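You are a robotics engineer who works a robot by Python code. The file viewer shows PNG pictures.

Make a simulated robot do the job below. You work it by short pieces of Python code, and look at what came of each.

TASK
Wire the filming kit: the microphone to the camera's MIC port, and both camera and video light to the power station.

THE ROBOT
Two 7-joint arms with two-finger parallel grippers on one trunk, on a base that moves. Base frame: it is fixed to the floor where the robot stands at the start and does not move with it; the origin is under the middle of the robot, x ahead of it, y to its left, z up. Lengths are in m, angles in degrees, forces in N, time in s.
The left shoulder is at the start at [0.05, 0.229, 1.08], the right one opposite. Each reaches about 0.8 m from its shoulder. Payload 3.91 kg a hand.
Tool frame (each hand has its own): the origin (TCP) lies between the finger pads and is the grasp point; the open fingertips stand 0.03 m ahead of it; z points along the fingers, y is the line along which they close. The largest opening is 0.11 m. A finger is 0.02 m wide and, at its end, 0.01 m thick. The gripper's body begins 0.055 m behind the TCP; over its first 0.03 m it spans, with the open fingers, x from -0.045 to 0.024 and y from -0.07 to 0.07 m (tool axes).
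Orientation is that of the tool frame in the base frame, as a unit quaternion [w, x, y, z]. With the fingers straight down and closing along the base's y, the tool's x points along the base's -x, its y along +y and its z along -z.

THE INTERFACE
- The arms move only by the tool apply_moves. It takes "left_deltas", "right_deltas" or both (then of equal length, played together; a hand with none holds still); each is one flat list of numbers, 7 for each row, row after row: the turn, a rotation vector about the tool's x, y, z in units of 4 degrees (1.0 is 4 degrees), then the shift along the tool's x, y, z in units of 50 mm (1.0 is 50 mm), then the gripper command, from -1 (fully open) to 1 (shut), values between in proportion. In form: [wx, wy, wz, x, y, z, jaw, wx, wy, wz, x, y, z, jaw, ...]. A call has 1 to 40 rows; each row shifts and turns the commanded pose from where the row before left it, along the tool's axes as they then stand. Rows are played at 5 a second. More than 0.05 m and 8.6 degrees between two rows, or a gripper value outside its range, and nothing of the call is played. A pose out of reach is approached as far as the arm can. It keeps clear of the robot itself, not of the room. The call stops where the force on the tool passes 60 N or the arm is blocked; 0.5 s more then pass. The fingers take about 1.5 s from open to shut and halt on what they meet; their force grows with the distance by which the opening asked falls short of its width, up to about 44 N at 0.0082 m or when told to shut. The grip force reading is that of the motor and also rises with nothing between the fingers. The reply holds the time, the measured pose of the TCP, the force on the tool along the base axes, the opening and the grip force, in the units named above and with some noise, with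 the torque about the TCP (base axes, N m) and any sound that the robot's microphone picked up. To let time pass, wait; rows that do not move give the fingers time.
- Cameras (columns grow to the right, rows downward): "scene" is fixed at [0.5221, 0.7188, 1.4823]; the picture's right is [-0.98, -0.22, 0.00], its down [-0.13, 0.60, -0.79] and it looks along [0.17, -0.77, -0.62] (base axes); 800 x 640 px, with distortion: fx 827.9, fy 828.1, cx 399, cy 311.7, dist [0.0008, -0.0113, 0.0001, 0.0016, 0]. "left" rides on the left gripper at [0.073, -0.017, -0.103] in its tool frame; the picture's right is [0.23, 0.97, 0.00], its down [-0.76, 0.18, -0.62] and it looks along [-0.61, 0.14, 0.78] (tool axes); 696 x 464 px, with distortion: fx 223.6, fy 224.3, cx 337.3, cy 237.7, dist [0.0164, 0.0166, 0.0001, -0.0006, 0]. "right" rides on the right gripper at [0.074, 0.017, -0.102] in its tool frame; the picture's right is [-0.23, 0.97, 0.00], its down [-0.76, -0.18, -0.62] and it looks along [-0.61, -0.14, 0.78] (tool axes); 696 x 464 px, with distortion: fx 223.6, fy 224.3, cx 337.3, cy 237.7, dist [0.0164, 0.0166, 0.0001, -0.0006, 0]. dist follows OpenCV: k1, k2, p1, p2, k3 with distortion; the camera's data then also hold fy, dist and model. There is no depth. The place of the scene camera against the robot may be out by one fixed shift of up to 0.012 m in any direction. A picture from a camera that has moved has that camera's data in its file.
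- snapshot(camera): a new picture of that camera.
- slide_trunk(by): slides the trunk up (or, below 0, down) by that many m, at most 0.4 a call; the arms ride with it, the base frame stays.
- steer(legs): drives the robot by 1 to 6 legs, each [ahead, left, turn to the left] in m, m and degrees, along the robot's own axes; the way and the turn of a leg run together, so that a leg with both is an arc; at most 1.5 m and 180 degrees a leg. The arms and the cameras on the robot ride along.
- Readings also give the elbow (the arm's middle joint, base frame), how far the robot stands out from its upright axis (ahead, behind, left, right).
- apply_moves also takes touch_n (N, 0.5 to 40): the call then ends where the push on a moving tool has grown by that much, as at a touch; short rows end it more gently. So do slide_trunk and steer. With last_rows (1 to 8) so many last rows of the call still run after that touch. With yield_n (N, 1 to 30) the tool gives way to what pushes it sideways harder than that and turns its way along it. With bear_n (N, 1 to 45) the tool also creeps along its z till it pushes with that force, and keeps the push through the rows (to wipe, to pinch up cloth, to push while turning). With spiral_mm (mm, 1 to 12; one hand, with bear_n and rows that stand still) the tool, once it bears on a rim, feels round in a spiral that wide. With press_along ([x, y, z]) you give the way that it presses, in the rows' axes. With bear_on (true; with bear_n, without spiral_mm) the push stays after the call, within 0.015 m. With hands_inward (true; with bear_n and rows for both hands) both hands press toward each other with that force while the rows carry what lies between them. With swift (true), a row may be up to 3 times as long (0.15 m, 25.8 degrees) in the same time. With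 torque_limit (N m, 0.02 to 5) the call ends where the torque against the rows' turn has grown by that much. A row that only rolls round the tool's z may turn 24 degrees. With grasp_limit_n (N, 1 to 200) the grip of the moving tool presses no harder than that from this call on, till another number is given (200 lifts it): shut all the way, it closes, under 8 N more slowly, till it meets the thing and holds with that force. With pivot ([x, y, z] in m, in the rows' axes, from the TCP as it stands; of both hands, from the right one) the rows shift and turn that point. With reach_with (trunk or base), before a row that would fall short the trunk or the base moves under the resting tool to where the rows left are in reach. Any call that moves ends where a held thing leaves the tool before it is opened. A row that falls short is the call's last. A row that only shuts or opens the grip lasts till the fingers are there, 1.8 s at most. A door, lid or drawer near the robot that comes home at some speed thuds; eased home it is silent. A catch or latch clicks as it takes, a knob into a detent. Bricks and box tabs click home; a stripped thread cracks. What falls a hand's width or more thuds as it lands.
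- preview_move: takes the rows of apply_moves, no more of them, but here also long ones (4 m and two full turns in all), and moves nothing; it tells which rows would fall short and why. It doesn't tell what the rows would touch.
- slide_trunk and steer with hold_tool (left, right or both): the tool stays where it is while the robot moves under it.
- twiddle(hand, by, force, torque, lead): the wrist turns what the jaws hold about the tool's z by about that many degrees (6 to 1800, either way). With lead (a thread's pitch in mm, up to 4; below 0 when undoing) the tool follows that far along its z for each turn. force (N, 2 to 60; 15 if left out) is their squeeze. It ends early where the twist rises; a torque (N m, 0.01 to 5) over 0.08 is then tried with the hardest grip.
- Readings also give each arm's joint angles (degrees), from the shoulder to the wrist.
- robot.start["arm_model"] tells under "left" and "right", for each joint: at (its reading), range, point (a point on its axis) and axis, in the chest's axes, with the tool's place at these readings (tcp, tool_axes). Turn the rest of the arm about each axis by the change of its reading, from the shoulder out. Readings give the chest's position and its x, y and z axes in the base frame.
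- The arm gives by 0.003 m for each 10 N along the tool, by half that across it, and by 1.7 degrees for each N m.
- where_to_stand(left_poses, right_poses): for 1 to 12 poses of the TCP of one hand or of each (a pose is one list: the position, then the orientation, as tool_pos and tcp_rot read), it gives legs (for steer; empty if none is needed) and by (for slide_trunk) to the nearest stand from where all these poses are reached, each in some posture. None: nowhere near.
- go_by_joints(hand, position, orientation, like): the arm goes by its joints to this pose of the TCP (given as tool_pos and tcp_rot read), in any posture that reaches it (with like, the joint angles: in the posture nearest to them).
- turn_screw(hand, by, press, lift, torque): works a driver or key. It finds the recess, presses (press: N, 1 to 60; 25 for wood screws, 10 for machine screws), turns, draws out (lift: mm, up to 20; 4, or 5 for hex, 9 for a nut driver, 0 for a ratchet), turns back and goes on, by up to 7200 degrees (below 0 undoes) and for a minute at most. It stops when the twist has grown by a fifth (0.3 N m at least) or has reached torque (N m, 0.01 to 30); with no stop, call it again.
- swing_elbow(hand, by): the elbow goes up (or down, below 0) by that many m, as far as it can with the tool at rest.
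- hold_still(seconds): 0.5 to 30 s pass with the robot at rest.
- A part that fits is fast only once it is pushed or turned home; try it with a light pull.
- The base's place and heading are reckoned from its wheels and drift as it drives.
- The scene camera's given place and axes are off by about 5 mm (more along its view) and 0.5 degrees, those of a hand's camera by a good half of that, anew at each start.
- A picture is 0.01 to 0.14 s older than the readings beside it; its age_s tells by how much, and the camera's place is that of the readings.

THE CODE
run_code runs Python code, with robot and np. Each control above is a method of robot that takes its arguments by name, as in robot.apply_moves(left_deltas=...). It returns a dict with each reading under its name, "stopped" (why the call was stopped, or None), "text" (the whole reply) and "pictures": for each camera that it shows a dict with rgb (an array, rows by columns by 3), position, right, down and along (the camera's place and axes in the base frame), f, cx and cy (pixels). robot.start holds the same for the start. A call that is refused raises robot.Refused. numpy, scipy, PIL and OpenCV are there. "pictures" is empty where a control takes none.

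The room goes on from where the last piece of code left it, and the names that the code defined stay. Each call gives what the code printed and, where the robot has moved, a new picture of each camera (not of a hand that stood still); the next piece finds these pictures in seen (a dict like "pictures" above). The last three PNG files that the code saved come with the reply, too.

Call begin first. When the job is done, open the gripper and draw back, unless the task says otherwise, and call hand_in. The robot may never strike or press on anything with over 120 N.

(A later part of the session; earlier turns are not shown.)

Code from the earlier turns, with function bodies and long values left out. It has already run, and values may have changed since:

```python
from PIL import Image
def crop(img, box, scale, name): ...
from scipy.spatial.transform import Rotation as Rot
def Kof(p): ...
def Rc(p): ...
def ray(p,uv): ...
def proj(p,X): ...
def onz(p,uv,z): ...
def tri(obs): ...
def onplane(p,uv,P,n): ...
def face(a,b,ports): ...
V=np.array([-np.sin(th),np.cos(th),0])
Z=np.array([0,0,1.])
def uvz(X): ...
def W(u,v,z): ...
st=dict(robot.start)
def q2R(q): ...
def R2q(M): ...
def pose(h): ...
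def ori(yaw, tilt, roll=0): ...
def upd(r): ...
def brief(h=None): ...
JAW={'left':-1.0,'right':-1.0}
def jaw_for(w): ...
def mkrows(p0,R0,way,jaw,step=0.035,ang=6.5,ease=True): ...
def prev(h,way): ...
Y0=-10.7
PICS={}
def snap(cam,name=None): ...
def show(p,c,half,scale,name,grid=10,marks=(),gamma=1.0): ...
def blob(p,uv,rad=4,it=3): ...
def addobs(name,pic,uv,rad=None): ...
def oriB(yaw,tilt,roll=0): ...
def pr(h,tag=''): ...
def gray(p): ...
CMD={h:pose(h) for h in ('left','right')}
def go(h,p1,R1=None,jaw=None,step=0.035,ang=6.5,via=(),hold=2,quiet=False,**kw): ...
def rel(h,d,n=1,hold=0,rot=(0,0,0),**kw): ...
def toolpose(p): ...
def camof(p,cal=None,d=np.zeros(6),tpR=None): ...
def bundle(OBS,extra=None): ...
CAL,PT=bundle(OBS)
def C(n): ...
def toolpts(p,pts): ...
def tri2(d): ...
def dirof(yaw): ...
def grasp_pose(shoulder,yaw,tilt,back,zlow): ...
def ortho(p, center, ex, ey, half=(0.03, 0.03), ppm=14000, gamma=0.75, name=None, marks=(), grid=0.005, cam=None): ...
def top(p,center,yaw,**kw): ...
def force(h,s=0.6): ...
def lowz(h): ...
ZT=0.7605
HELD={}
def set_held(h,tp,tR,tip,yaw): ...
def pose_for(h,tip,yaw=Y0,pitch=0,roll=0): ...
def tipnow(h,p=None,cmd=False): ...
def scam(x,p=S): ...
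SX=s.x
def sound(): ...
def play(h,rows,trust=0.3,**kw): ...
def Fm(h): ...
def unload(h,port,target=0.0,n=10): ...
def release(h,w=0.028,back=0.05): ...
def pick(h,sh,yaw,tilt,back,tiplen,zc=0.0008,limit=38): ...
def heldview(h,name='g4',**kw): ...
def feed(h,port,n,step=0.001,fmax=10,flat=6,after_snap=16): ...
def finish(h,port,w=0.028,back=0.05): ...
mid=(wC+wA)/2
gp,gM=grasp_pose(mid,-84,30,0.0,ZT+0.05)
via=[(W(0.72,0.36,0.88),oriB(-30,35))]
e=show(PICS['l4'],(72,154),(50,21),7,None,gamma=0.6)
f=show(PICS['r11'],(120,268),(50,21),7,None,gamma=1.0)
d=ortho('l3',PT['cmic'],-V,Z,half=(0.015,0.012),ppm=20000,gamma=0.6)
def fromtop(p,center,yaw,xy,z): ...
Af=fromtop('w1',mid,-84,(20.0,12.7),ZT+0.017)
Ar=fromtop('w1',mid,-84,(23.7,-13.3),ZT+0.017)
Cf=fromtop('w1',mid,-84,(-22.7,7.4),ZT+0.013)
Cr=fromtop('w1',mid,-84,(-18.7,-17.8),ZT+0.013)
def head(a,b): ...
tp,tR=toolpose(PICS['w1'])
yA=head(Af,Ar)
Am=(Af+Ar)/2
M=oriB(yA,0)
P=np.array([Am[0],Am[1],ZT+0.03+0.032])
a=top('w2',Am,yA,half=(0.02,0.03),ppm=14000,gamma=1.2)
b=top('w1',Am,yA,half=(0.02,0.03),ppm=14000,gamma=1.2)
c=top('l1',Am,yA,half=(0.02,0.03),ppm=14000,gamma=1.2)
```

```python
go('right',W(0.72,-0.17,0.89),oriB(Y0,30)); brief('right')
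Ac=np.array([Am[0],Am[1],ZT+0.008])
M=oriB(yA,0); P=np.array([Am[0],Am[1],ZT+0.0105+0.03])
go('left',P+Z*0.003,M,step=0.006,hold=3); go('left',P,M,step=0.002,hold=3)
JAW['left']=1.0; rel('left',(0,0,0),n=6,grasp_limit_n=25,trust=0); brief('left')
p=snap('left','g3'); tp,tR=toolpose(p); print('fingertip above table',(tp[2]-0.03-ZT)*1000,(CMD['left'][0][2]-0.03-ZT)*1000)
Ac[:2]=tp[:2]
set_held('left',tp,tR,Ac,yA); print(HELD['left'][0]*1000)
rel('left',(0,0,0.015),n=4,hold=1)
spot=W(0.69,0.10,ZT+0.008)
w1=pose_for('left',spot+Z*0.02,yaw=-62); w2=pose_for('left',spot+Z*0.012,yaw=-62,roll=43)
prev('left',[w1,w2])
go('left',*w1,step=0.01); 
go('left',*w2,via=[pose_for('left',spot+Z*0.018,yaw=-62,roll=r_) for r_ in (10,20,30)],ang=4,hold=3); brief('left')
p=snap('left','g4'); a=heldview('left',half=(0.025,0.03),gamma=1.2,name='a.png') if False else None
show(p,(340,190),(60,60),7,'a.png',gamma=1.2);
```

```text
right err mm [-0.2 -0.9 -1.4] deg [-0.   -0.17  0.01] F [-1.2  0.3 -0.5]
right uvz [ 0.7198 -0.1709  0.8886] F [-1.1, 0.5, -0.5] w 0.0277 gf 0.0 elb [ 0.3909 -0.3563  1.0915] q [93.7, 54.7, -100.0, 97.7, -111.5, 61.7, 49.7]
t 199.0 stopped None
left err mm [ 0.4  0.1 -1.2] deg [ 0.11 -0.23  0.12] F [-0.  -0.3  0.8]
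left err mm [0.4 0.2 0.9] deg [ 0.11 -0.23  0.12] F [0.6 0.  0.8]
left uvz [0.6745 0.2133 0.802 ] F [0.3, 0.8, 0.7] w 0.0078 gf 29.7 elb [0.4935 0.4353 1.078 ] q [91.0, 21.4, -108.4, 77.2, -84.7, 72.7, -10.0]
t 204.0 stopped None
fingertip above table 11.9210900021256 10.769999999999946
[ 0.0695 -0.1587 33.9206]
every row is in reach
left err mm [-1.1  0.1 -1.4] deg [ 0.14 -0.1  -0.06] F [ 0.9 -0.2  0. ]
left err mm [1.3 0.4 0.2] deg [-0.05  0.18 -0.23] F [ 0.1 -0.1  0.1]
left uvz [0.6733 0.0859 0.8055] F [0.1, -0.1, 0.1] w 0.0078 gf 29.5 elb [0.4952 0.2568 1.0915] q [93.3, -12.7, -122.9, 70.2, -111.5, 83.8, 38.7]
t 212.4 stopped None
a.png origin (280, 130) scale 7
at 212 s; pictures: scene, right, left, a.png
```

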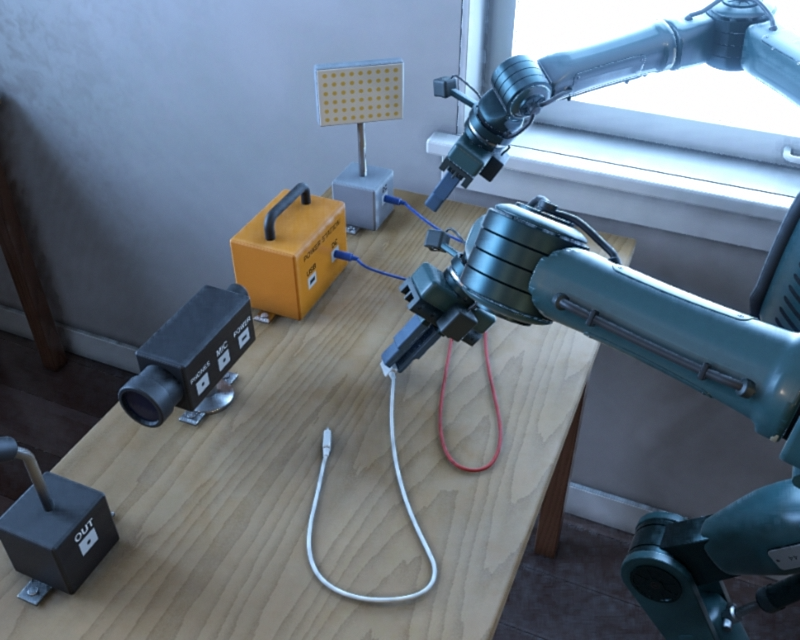

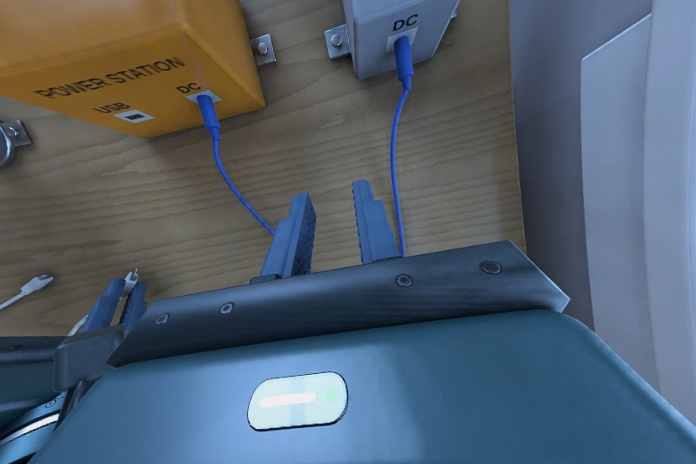

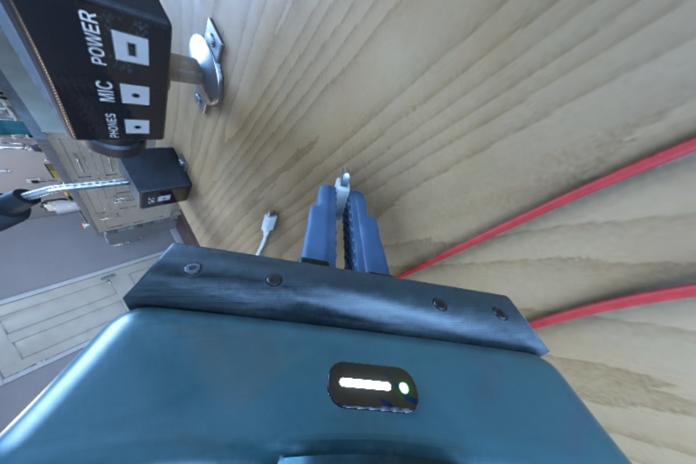

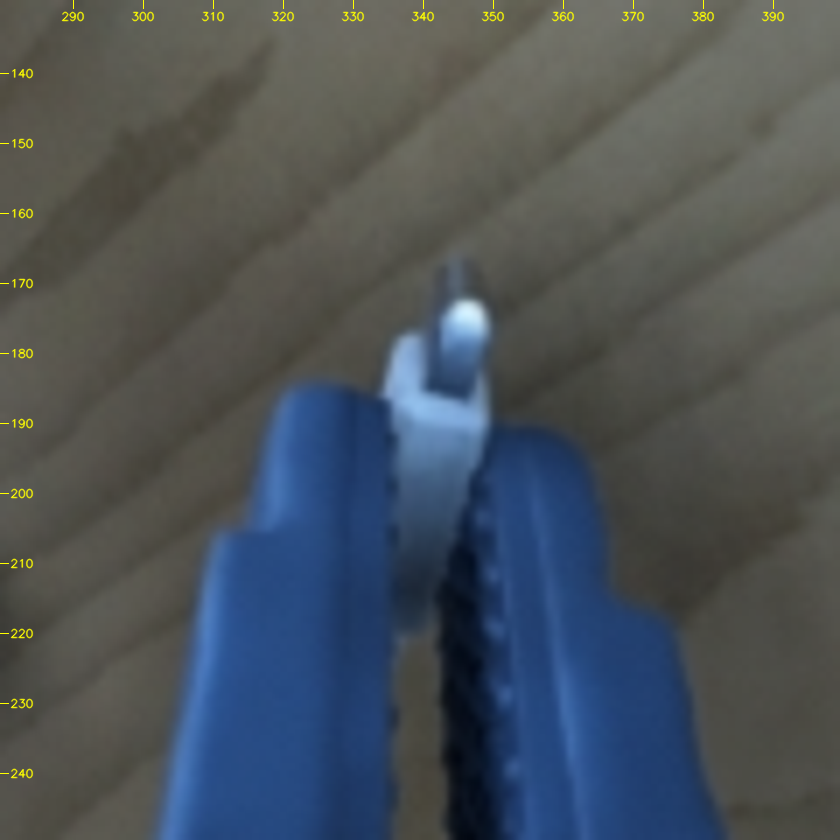

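```python
def touchdown(h,n=10,thr=1.3):
    for i in range(n):
        rel(h,(0,0,-0.0007),hold=5,trust=0); F=Fm(h)
        print('axis z cmd',round((tipnow(h,cmd=True)[2]-ZT)*1000,1),'read',round((tipnow(h)[2]-ZT)*1000,1),np.round(F,1))
        if F[2]>thr: break
rel('left',(0,0,-0.009),n=5,hold=3)
touchdown('left',7)
p=snap('left','g5'); a=show(p,(340,190),(50,50),6,None,gamma=1.2)
JAW['left']=jaw_for(0.0125); rel('left',(0,0,0.0022),n=2,hold=3,trust=0); print(st['left_grip_width'],Fm('left'))
p=snap('left','g6'); b=show(p,(340,190),(50,50),6,None,gamma=1.2)
lean=uvz(np.cross(dirof(-62),Z))
rel('left',lean*0.022+np.array([0,0,0.001]),n=14,hold=2,trust=0); print(Fm('left'))
rel('left',(0,0,0.02),n=3,hold=2)
p=snap('left','g7'); c=show(p,(320,190),(50,50),6,None,gamma=1.2)
Image.fromarray(np.hstack([a,b,c])).save('a.png')
```

```text
axis z cmd 10.3 read 10.3 [ 0.4  0.2 -0.1]
axis z cmd 9.6 read 10.3 [0.2 0.6 1. ]
axis z cmd 8.9 read 7.4 [ 0.4 -0.1 -0.8]
axis z cmd 8.2 read 7.4 [-1.4  0.2  0.1]
axis z cmd 7.5 read 7.0 [ 0.4 -0.1  1.8]
None origin (290, 140) scale 6
0.0129 [-0.3613 -0.7807  0.6   ]
None origin (290, 140) scale 6
[ 0.2391  0.3505 -0.1   ]
None origin (270, 140) scale 6
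at 226 s; pictures: scene, left, a.png
```

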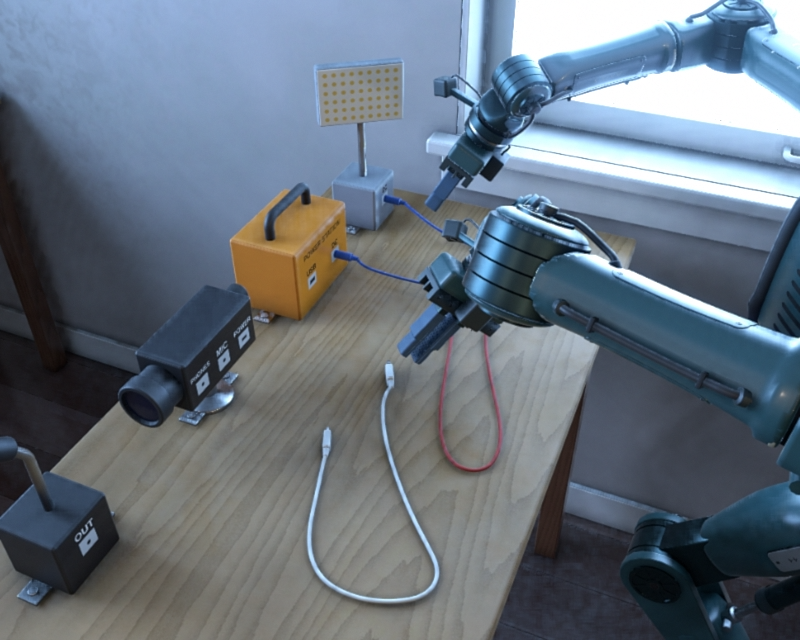

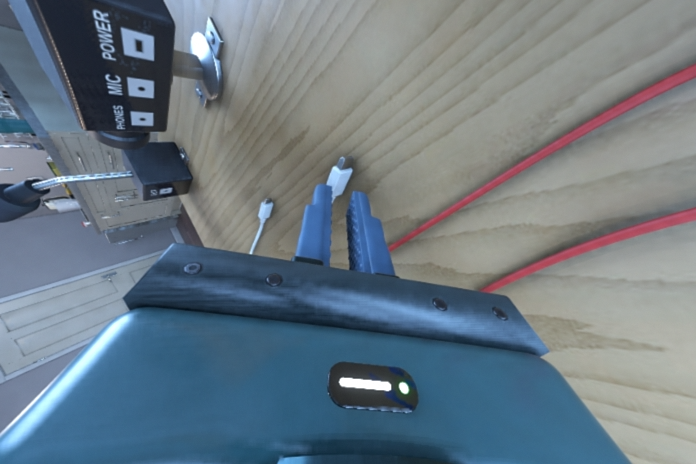

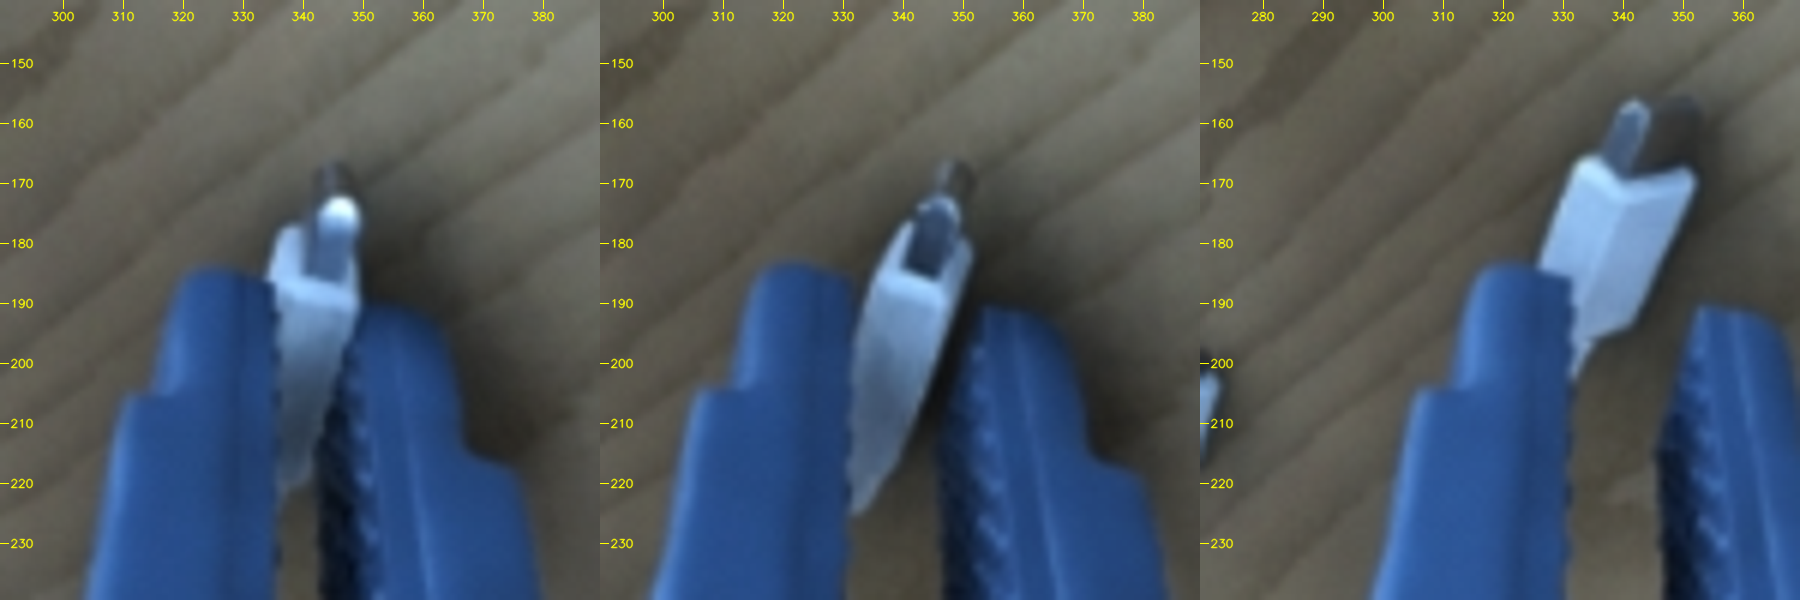

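```python
Ag=onz(scam(SX),(389.5,374),ZT+0.012); print(uvz(Ag))
JAW['left']=jaw_for(0.026)
gp,gM=grasp_pose(Ag,-75,20,0.0,ZT+0.04)
p0,M0=CMD['left']
via=[(p0+Z*0.02,M0)]
prev('left',via+[(gp,gM)])
go('left',gp,gM,via=via,step=0.02,hold=4); brief('left')
p=snap('left','w3'); Ag[2]=ZT+0.016
top('w3',Ag,-75,half=(0.025,0.035),ppm=12000,name='a.png',gamma=1.2);
```

```text
[0.6861 0.1033 0.7725]
every row is in reach
left err mm [-0.3 -0.3 -0. ] deg [ 0.03  0.08 -0.08] F [-0.8  0.   0.1]
left uvz [0.6855 0.1038 0.8321] F [-0.8, 0.2, 0.1] w 0.026 gf 0.1 elb [0.5001 0.4148 1.0599] q [87.1, 17.0, -98.2, 78.5, -89.9, 60.6, -2.7]
t 229.6 stopped None
at 230 s; pictures: scene, left, a.png
```

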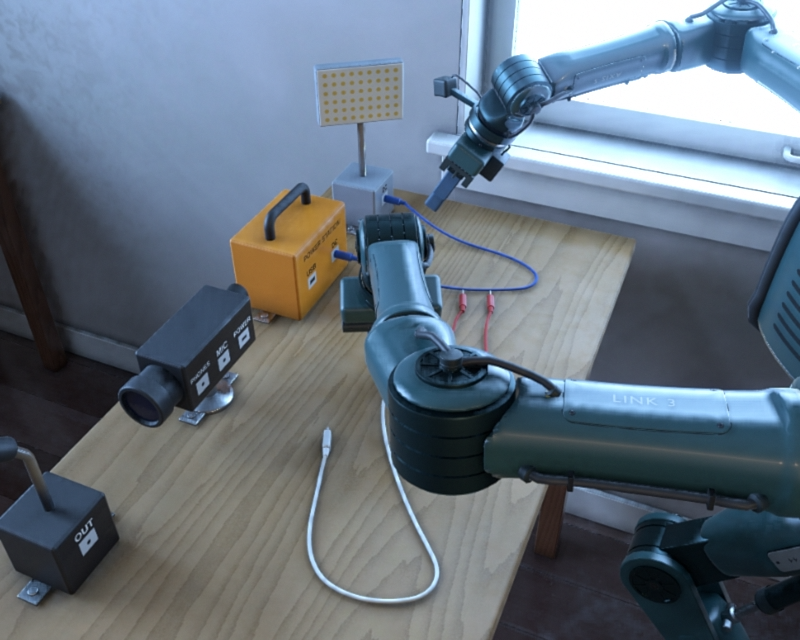

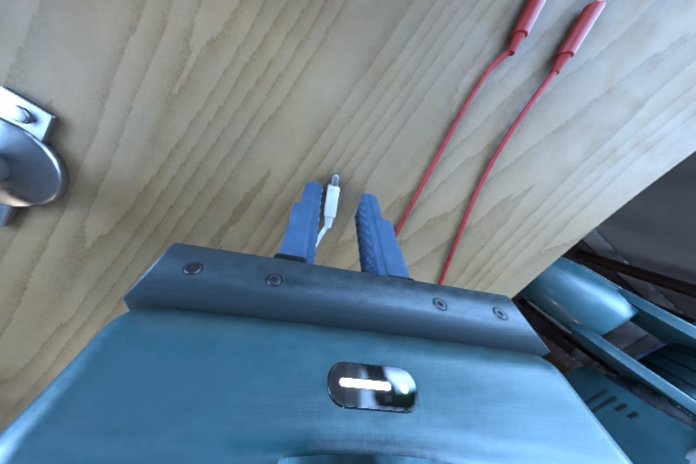

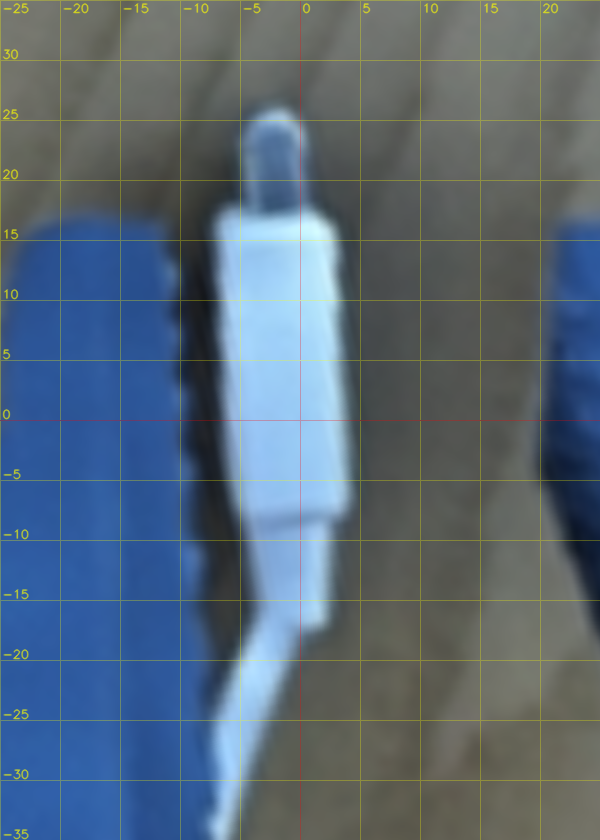

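```python
Af=fromtop('w3',Ag,-75,(-1.6,16.5),ZT+0.016); Ar=fromtop('w3',Ag,-75,(-0.2,-8.2),ZT+0.016); yA=head(Af,Ar); print(yA,uvz(Af))
shA=Af.copy(); shA[2]=ZT+0.008
GT=-12
zrear=ZT+0.001+0.02*np.sin(np.radians(-GT))
gp,gM=grasp_pose(shA,yA,GT,0.008,zrear)
prev('left',[(gp+Z*0.025,gM),(gp,gM)])
JAW['left']=jaw_for(0.022)
go('left',gp+Z*0.022,gM,step=0.015,ang=5,hold=3); go('left',gp+Z*0.004,gM,step=0.005,hold=3); brief('left')
p=snap('left','w4'); a=top('w4',Af,yA,half=(0.02,0.03),ppm=12000,gamma=1.2,name='a.png',marks=[Af,Ar])
set_held('left',gp,gM,shA,yA)
HO=W(0.665,0.10,0.85); HY=-25
w1=pose_for('left',shA+Z*0.04,yaw=yA); w2=pose_for('left',HO,yaw=HY); w3=pose_for('left',HO,yaw=HY,roll=-55)
prev('left',[w1,w2,w3])
```

```text
-71.7559369703713 [0.6947 0.0891 0.7765]
every row is in reach
left err mm [-0.4 -0.7  0.1] deg [-0.03  0.19  0.18] F [-0.2 -0.  -0.8]
left err mm [ 0.1 -0.2 -0.3] deg [-0.16  0.    0.16] F [ 0.9  0.1 -0.1]
left uvz [0.6987 0.0818 0.7966] F [0.9, -0.1, -0.1] w 0.0218 gf 0.1 elb [0.486  0.2293 1.0381] q [83.3, -17.4, -105.6, 24.6, -84.0, 89.8, -18.4]
t 233.2 stopped None
every row is in reach
at 233 s; pictures: scene, left, a.png
```

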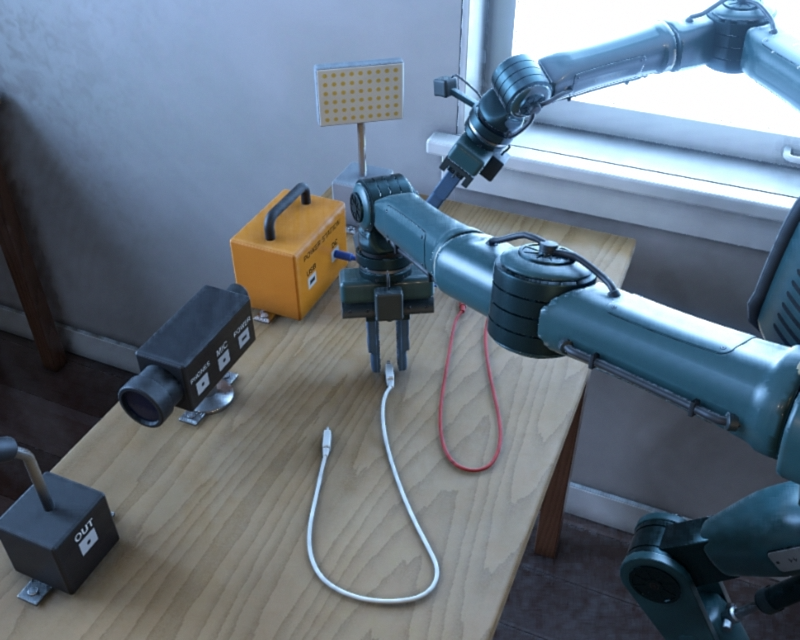

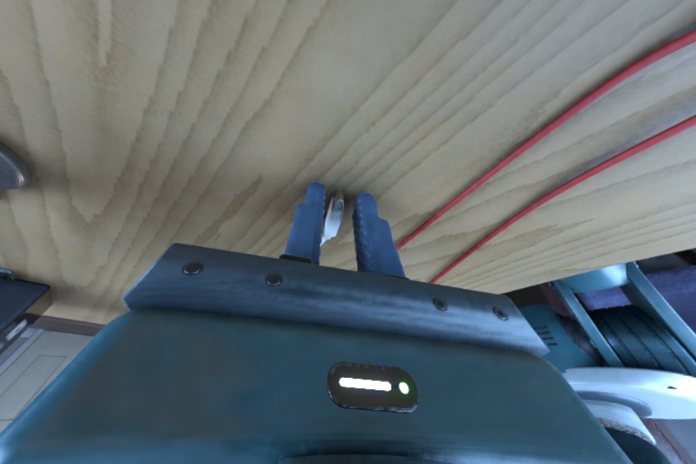

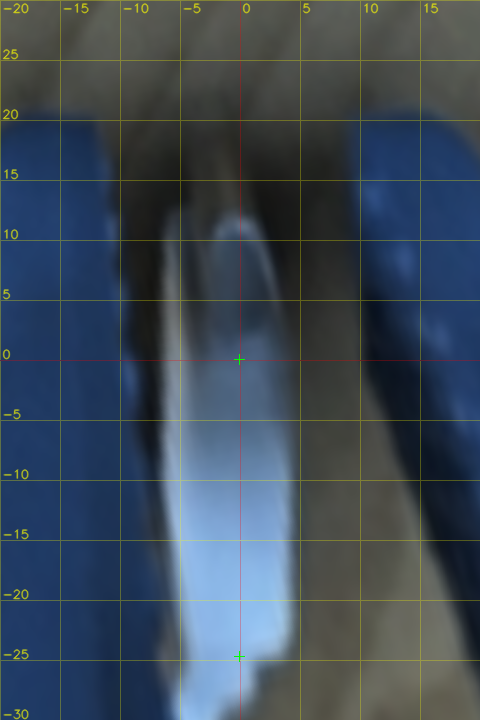

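```python
go('left',gp,gM,step=0.002,hold=3)
JAW['left']=1.0; rel('left',(0,0,0),n=6,grasp_limit_n=38,trust=0); brief('left')
p=snap('left','g3'); tp,tR=toolpose(p); tp=(tp+CMD['left'][0])/2
lat=np.cross(Z,dirof(yA)); s=shA+lat*((tp-shA)@lat)
set_held('left',tp,tR,s,yA); print(HELD['left'][0]*1000)
a=show(p,(335,210),(40,40),6,None,gamma=1.1)
w1=pose_for('left',shA+Z*0.04,yaw=yA); w2=pose_for('left',HO,yaw=HY)
go('left',*w1,step=0.008); go('left',*w2,step=0.01,ang=4)
go('left',*pose_for('left',HO,yaw=HY,roll=-55),via=[pose_for('left',HO,yaw=HY,roll=r_) for r_ in (-11,-22,-33,-44)],ang=4,hold=4); brief('left')
p=snap('left','g4'); b=show(p,(335,210),(40,40),6,None,gamma=1.1)
Image.fromarray(np.hstack([a,b])).save('a.png')
```

```text
left err mm [-0.3 -1.7 -1.3] deg [-0.16  0.    0.16] F [1.2 0.8 0.2]
left uvz [0.6982 0.0803 0.7918] F [0.0, -0.3, -0.7] w 0.0077 gf 34.8 elb [0.4854 0.2302 1.0382] q [82.8, -17.7, -105.8, 23.9, -84.2, 89.6, -18.7]
t 236.3 stopped None
[-3.4183 -0.0381 24.8426]
None origin (295, 170) scale 6
left err mm [ 1.   1.1 -0.3] deg [-0.06  0.   -0.01] F [ 0.1 -0.2  0.1]
left err mm [0.2 0.2 1. ] deg [-0.05 -0.27  0.1 ] F [ 0.4 -0.3  0.1]
left err mm [1.  0.8 0.1] deg [ 0.02 -0.14 -0.03] F [-0.3 -0.5  0. ]
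left uvz [0.679  0.1174 0.8636] F [-0.4, -0.4, 0.0] w 0.0077 gf 35.1 elb [0.4922 0.4012 0.9941] q [73.2, 14.6, -75.7, 48.6, -52.6, 84.8, 7.7]
t 244.6 stopped None
None origin (295, 170) scale 6
at 245 s; pictures: scene, left, a.png
```

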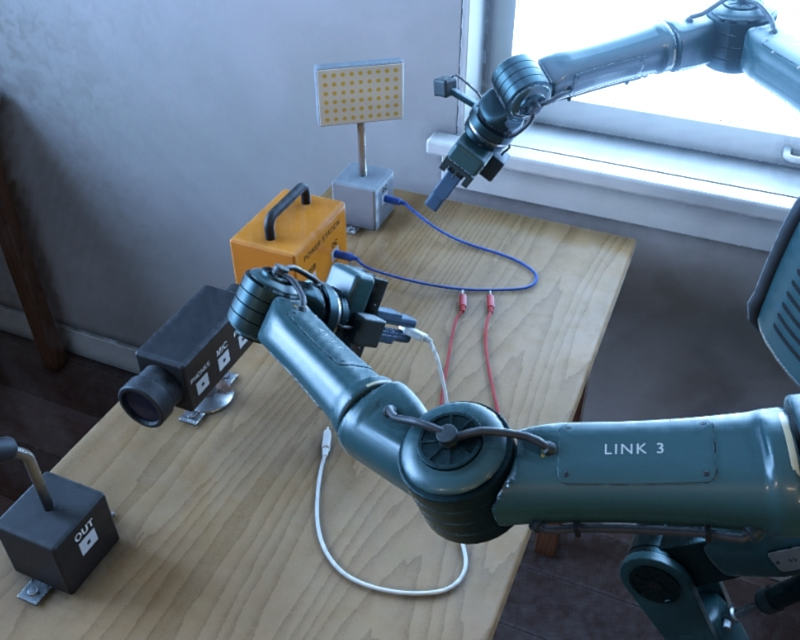

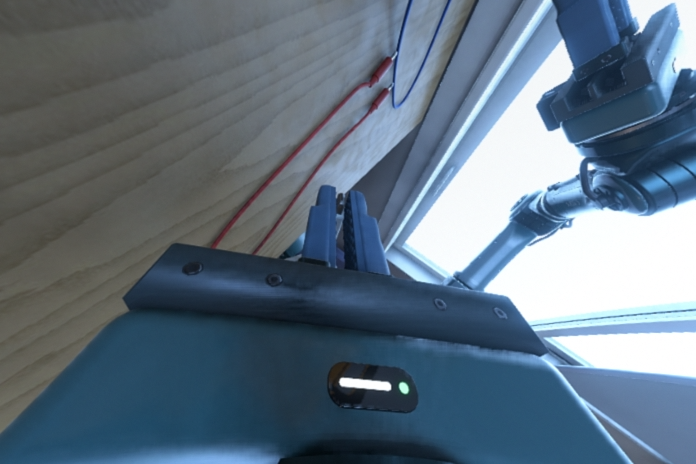

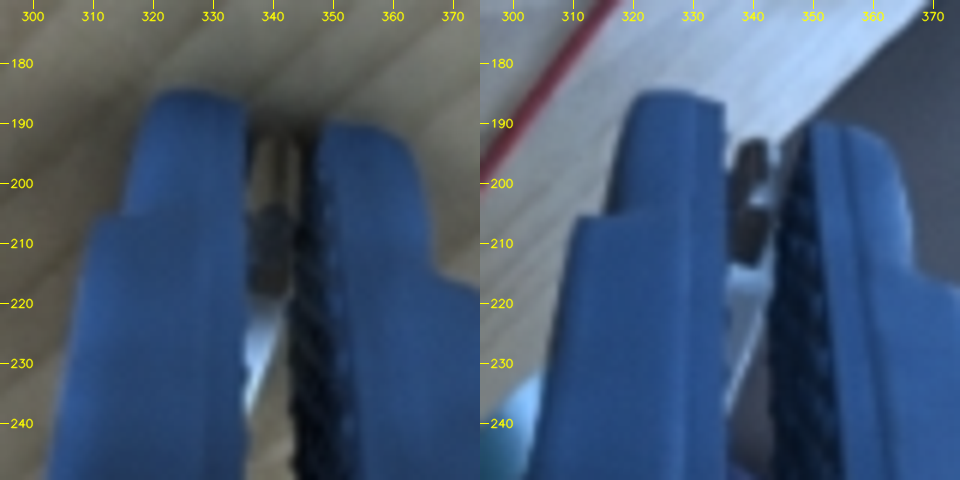

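```python
FRONT=np.array([0.01,0,0.03])
def flat_frame(h,p=None,sign=1):
    tp,tR=toolpose(p) if p is not None else pose(h)
    tp=(tp+CMD[h][0])/2
    return tp+tR@HELD[h][0], tR@HELD[h][1]@Rot.from_euler('x',90*sign,degrees=True).as_matrix()
shW,AF=flat_frame('left',PICS['g4'])
def recv_pose(shW,AF,s=0.0105,dz=-0.0007,dy=0,tilt=35):
    M=AF@oriB(0,tilt); return shW+AF@np.array([-s,dy,dz])-M@FRONT, M
rp,rM=recv_pose(shW,AF)
JAW['right']=jaw_for(0.032)
way=[(rp-rM[:,2]*0.10-V*0.03,rM),(rp-rM[:,2]*0.035,rM)]
prev('right',way)
go('right',*way[0],step=0.02,ang=5); brief('right')
go('right',*way[1],step=0.01,hold=4); brief('right')
p=snap('right','h1')
ortho('h1',shW+AF[:,2]*0.004,-AF[:,1],AF[:,0],half=(0.035,0.045),ppm=11000,name='a.png',gamma=0.9);
```

```text
every row is in reach
right err mm [ 0.4  1.  -0.9] deg [ 0.34 -0.09 -0.04] F [-0.7  0.1  0.1]
right uvz [0.5612 0.0387 0.9305] F [-0.7, 0.2, 0.1] w 0.0314 gf 0.0 elb [ 0.4287 -0.3263  1.0608] q [84.7, 45.4, -90.9, 138.2, -141.9, 73.3, 125.9]
t 248.0 stopped None
right err mm [-0.9 -1.7 -1. ] deg [ 0.34 -0.09 -0.04] F [0.  0.  0.6]
right uvz [0.6037 0.0863 0.8869] F [0.0, 0.0, 0.6] w 0.0314 gf 0.1 elb [ 0.4607 -0.2752  1.0334] q [80.3, 33.9, -94.2, 124.2, -148.2, 69.8, 126.8]
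t 250.5 stopped None
at 251 s; pictures: scene, right, a.png
```

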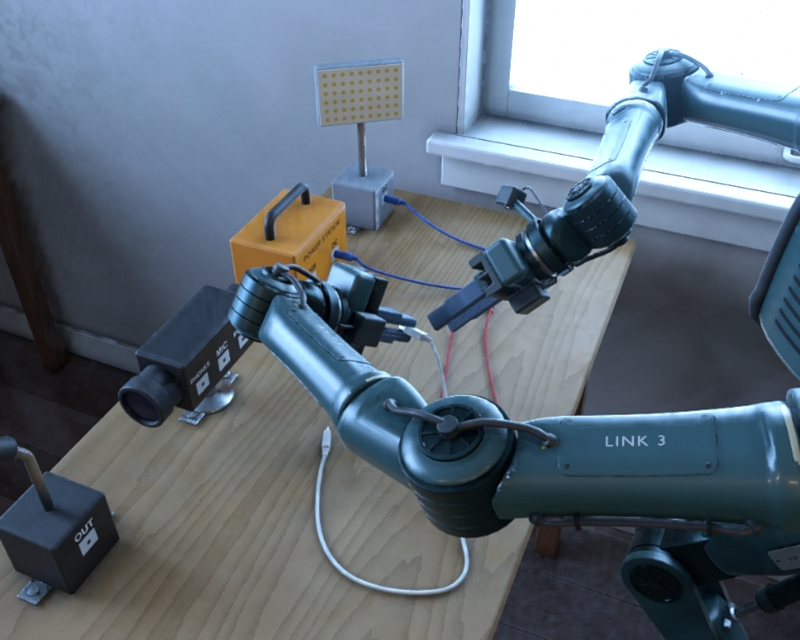

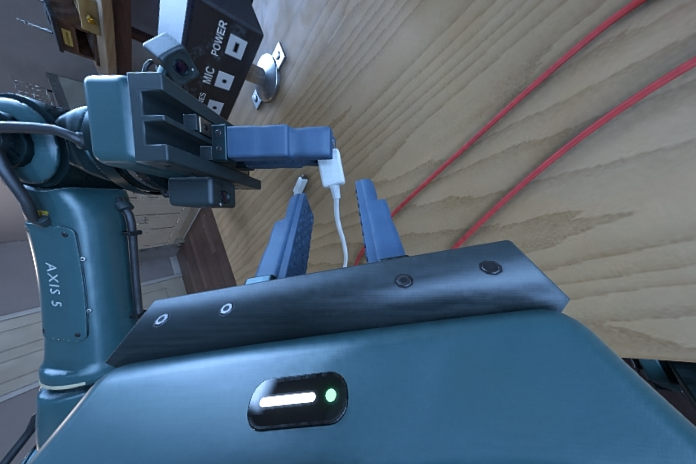

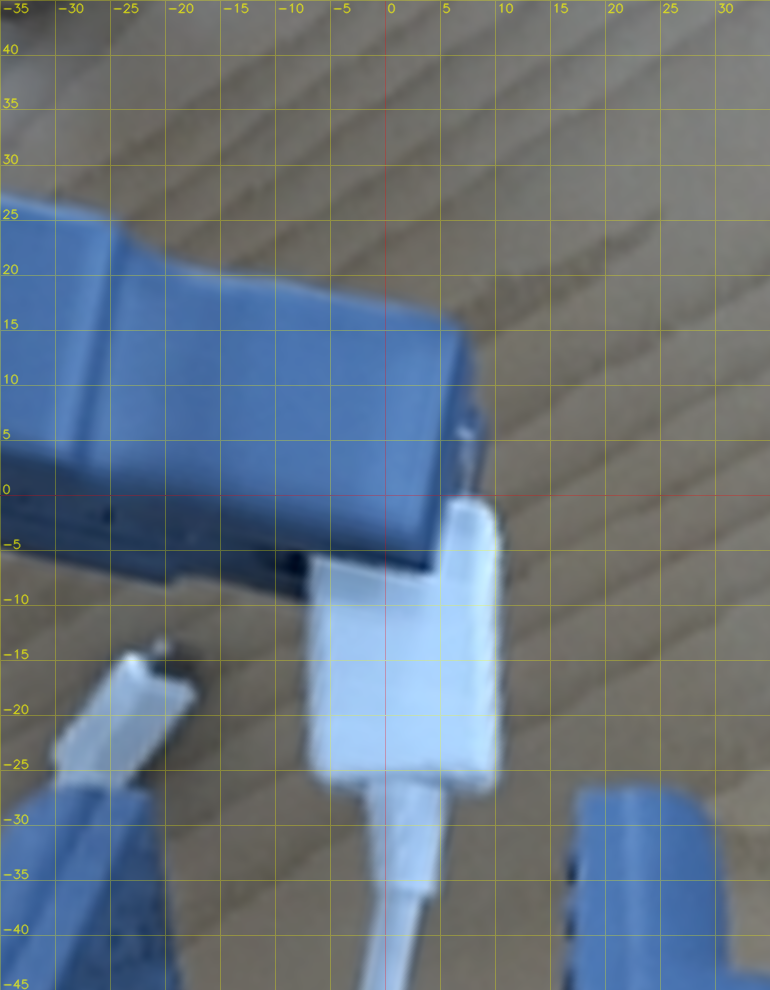

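```python
rp,rM=recv_pose(shW,AF,s=0.0108,dy=-0.0014)
go('right',rp-rM[:,2]*0.008,rM,step=0.005,hold=3)
p=snap('right','h2'); a=ortho('h2',shW+AF[:,2]*0.004,-AF[:,1],AF[:,0],half=(0.03,0.035),ppm=11000,gamma=0.9)
go('right',rp,rM,step=0.003,hold=4); brief()
p=snap('right','h3'); b=ortho('h3',shW+AF[:,2]*0.004,-AF[:,1],AF[:,0],half=(0.03,0.035),ppm=11000,gamma=0.9)
tp,tR=toolpose(p); print('front corner in plug frame',AF.T@(tp+tR@FRONT-shW)*1000)
Image.fromarray(np.hstack([a,b])).save('a.png')
ps=snap('scene'); show(ps,(425,325),(45,40),9,'b.png');
```

```text
right err mm [ 1.3  0.2 -0. ] deg [-0.2  -0.07  0.01] F [ 0.5  0.3 -0.1]
right err mm [1.  1.9 0.4] deg [-0.24 -0.1   0.11] F [ 0.1  0.3 -0.2]
left uvz [0.678  0.1163 0.8632] F [0.0, 0.4, -0.3] w 0.0077 gf 35.6 elb [0.4903 0.3988 0.999 ] q [73.5, 14.4, -77.6, 48.1, -51.2, 84.1, 6.7]
right uvz [0.6286 0.0998 0.8641] F [0.2, 0.3, -0.2] w 0.0314 gf 0.2 elb [ 0.4659 -0.2563  1.0234] q [77.7, 30.5, -95.0, 117.2, -150.6, 66.7, 125.3]
t 253.9 stopped None
front corner in plug frame [-11.466   -0.3031  -1.6868]
b.png origin (380, 285) scale 9
at 254 s; pictures: scene, right, a.png, b.png
```

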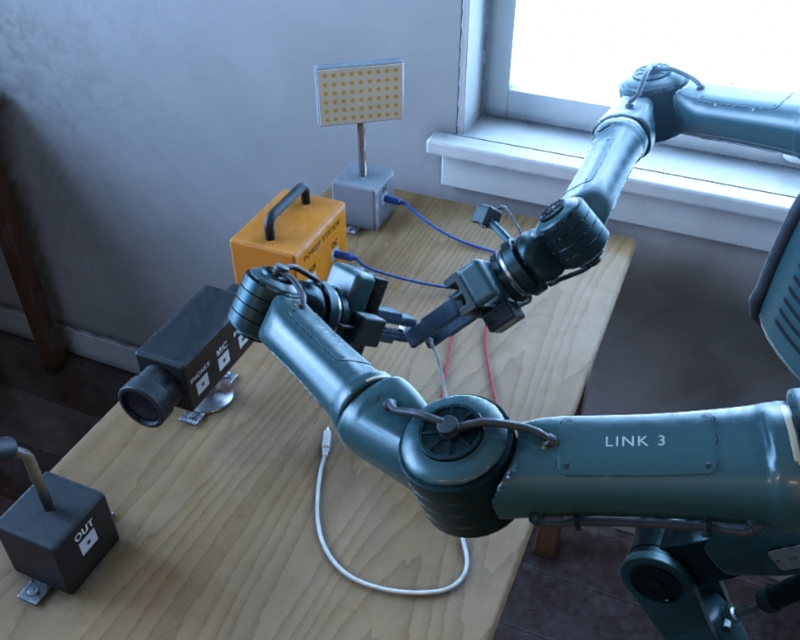

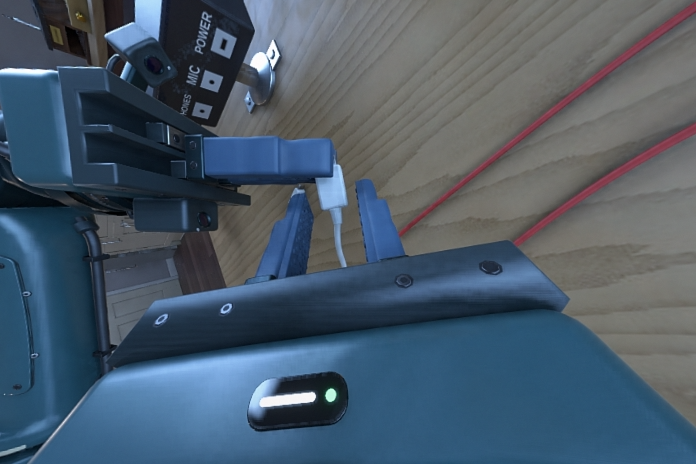

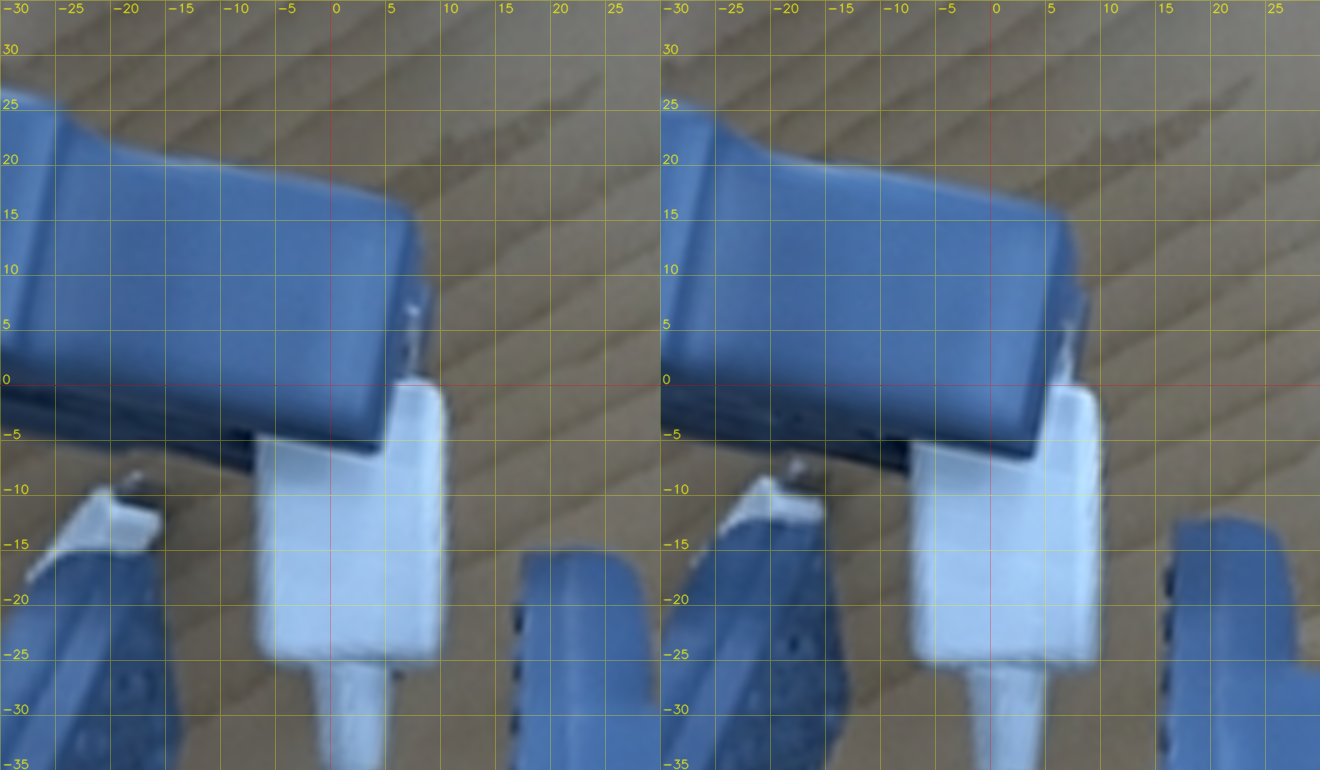

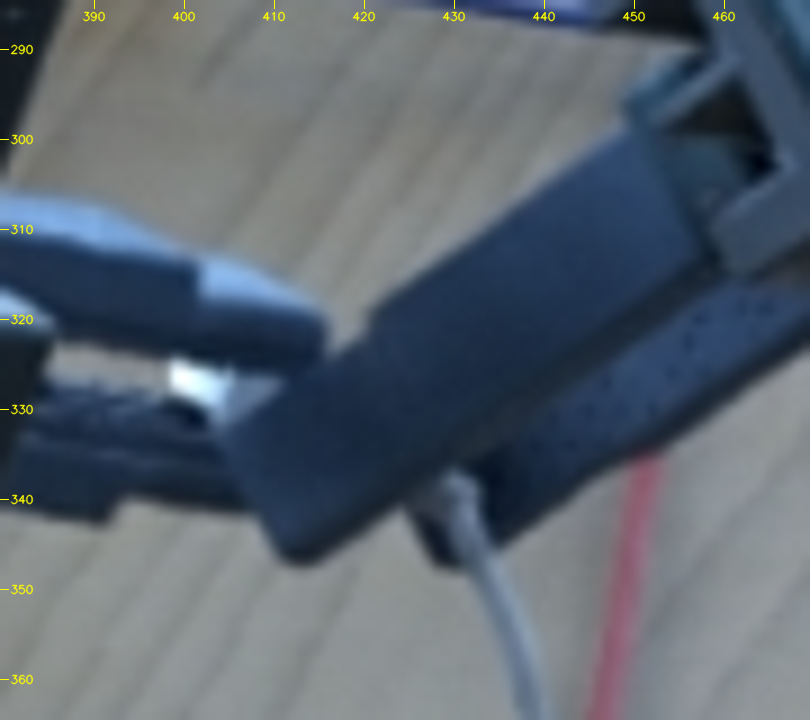

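```python
rel('right',uvz(AF@np.array([0.0018,-0.0008,0.0004])),n=1,hold=4,trust=0)
JAW['right']=1.0; rel('right',(0,0,0),n=7,grasp_limit_n=200,trust=0); brief()
p=snap('right','h4'); a=ortho('h4',shW+AF[:,2]*0.004,-AF[:,1],AF[:,0],half=(0.03,0.035),ppm=11000,gamma=0.9)
print(np.round(st['right_torque'],2),np.round(st['left_torque'],2))
if 0.012<st['right_grip_width']<0.018:
    pl=snap('left','h4l'); s2,A2=flat_frame('left',pl)
    tp,tR=toolpose(p); 
    tipW=s2+A2[:,0]*0.0097
    t=tR.T@(tipW-tp); print('tip in right tool',t*1000, np.degrees(Rot.from_matrix((tR.T@A2)@oriB(0,35)).as_rotvec()))
    t[1]=0; HELD['right']=(t,oriB(0,35).T)
    JAW['left']=jaw_for(0.026); rel('left',(0,0,0),n=5,trust=0); brief()
    CMD['left']=pose('left'); lp,lM=CMD['left']
    go('left',lp-lM[:,2]*0.04+AF[:,0]*0.005,lM,step=0.006,hold=4)
    p=snap('right','h5'); q=snap('left','h5l')
    b=heldview('right','h5',half=(0.03,0.035),ppm=11000,gamma=0.9)
    Image.fromarray(np.hstack([a,b])).save('a.png')
    A=toolpose(PICS['h5'])[1]@HELD['right'][1]
    ortho('h5l',tipnow('right',PICS['h5']),-A[:,0],A[:,2],half=(0.035,0.025),name='b.png');
```

```text
left uvz [0.6779 0.1161 0.863 ] F [-0.7, -0.9, -0.9] w 0.0077 gf 34.8 elb [0.4903 0.3988 0.999 ] q [73.5, 14.4, -77.6, 48.1, -51.2, 84.1, 6.7]
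right uvz [0.6301 0.0972 0.8639] F [-0.5, 1.1, 0.4] w 0.0159 gf 43.7 elb [ 0.4676 -0.2603  1.0228] q [77.7, 30.9, -94.9, 117.1, -150.6, 66.2, 125.0]
t 257.0 stopped None
[-0.03 -0.02  0.03] [ 0.   -0.04  0.03]
tip in right tool [25.6914 -0.9325 39.4776] [-0.0071 -0.1004  0.2872]
left uvz [0.6779 0.1161 0.863 ] F [0.6, 0.1, 0.3] w 0.0259 gf 0.0 elb [0.4903 0.3988 0.999 ] q [73.5, 14.4, -77.6, 48.1, -51.2, 84.1, 6.7]
right uvz [0.6301 0.0971 0.8638] F [0.6, 0.5, -0.7] w 0.0159 gf 44.1 elb [ 0.4676 -0.2603  1.0228] q [77.7, 30.9, -94.9, 117.1, -150.5, 66.3, 125.0]
t 258.6 stopped None
left err mm [-0.3  0.3  1.4] deg [0. 0. 0.] F [-0.7  1.1 -0.1]
at 261 s; pictures: scene, right, left, a.png, b.png
```

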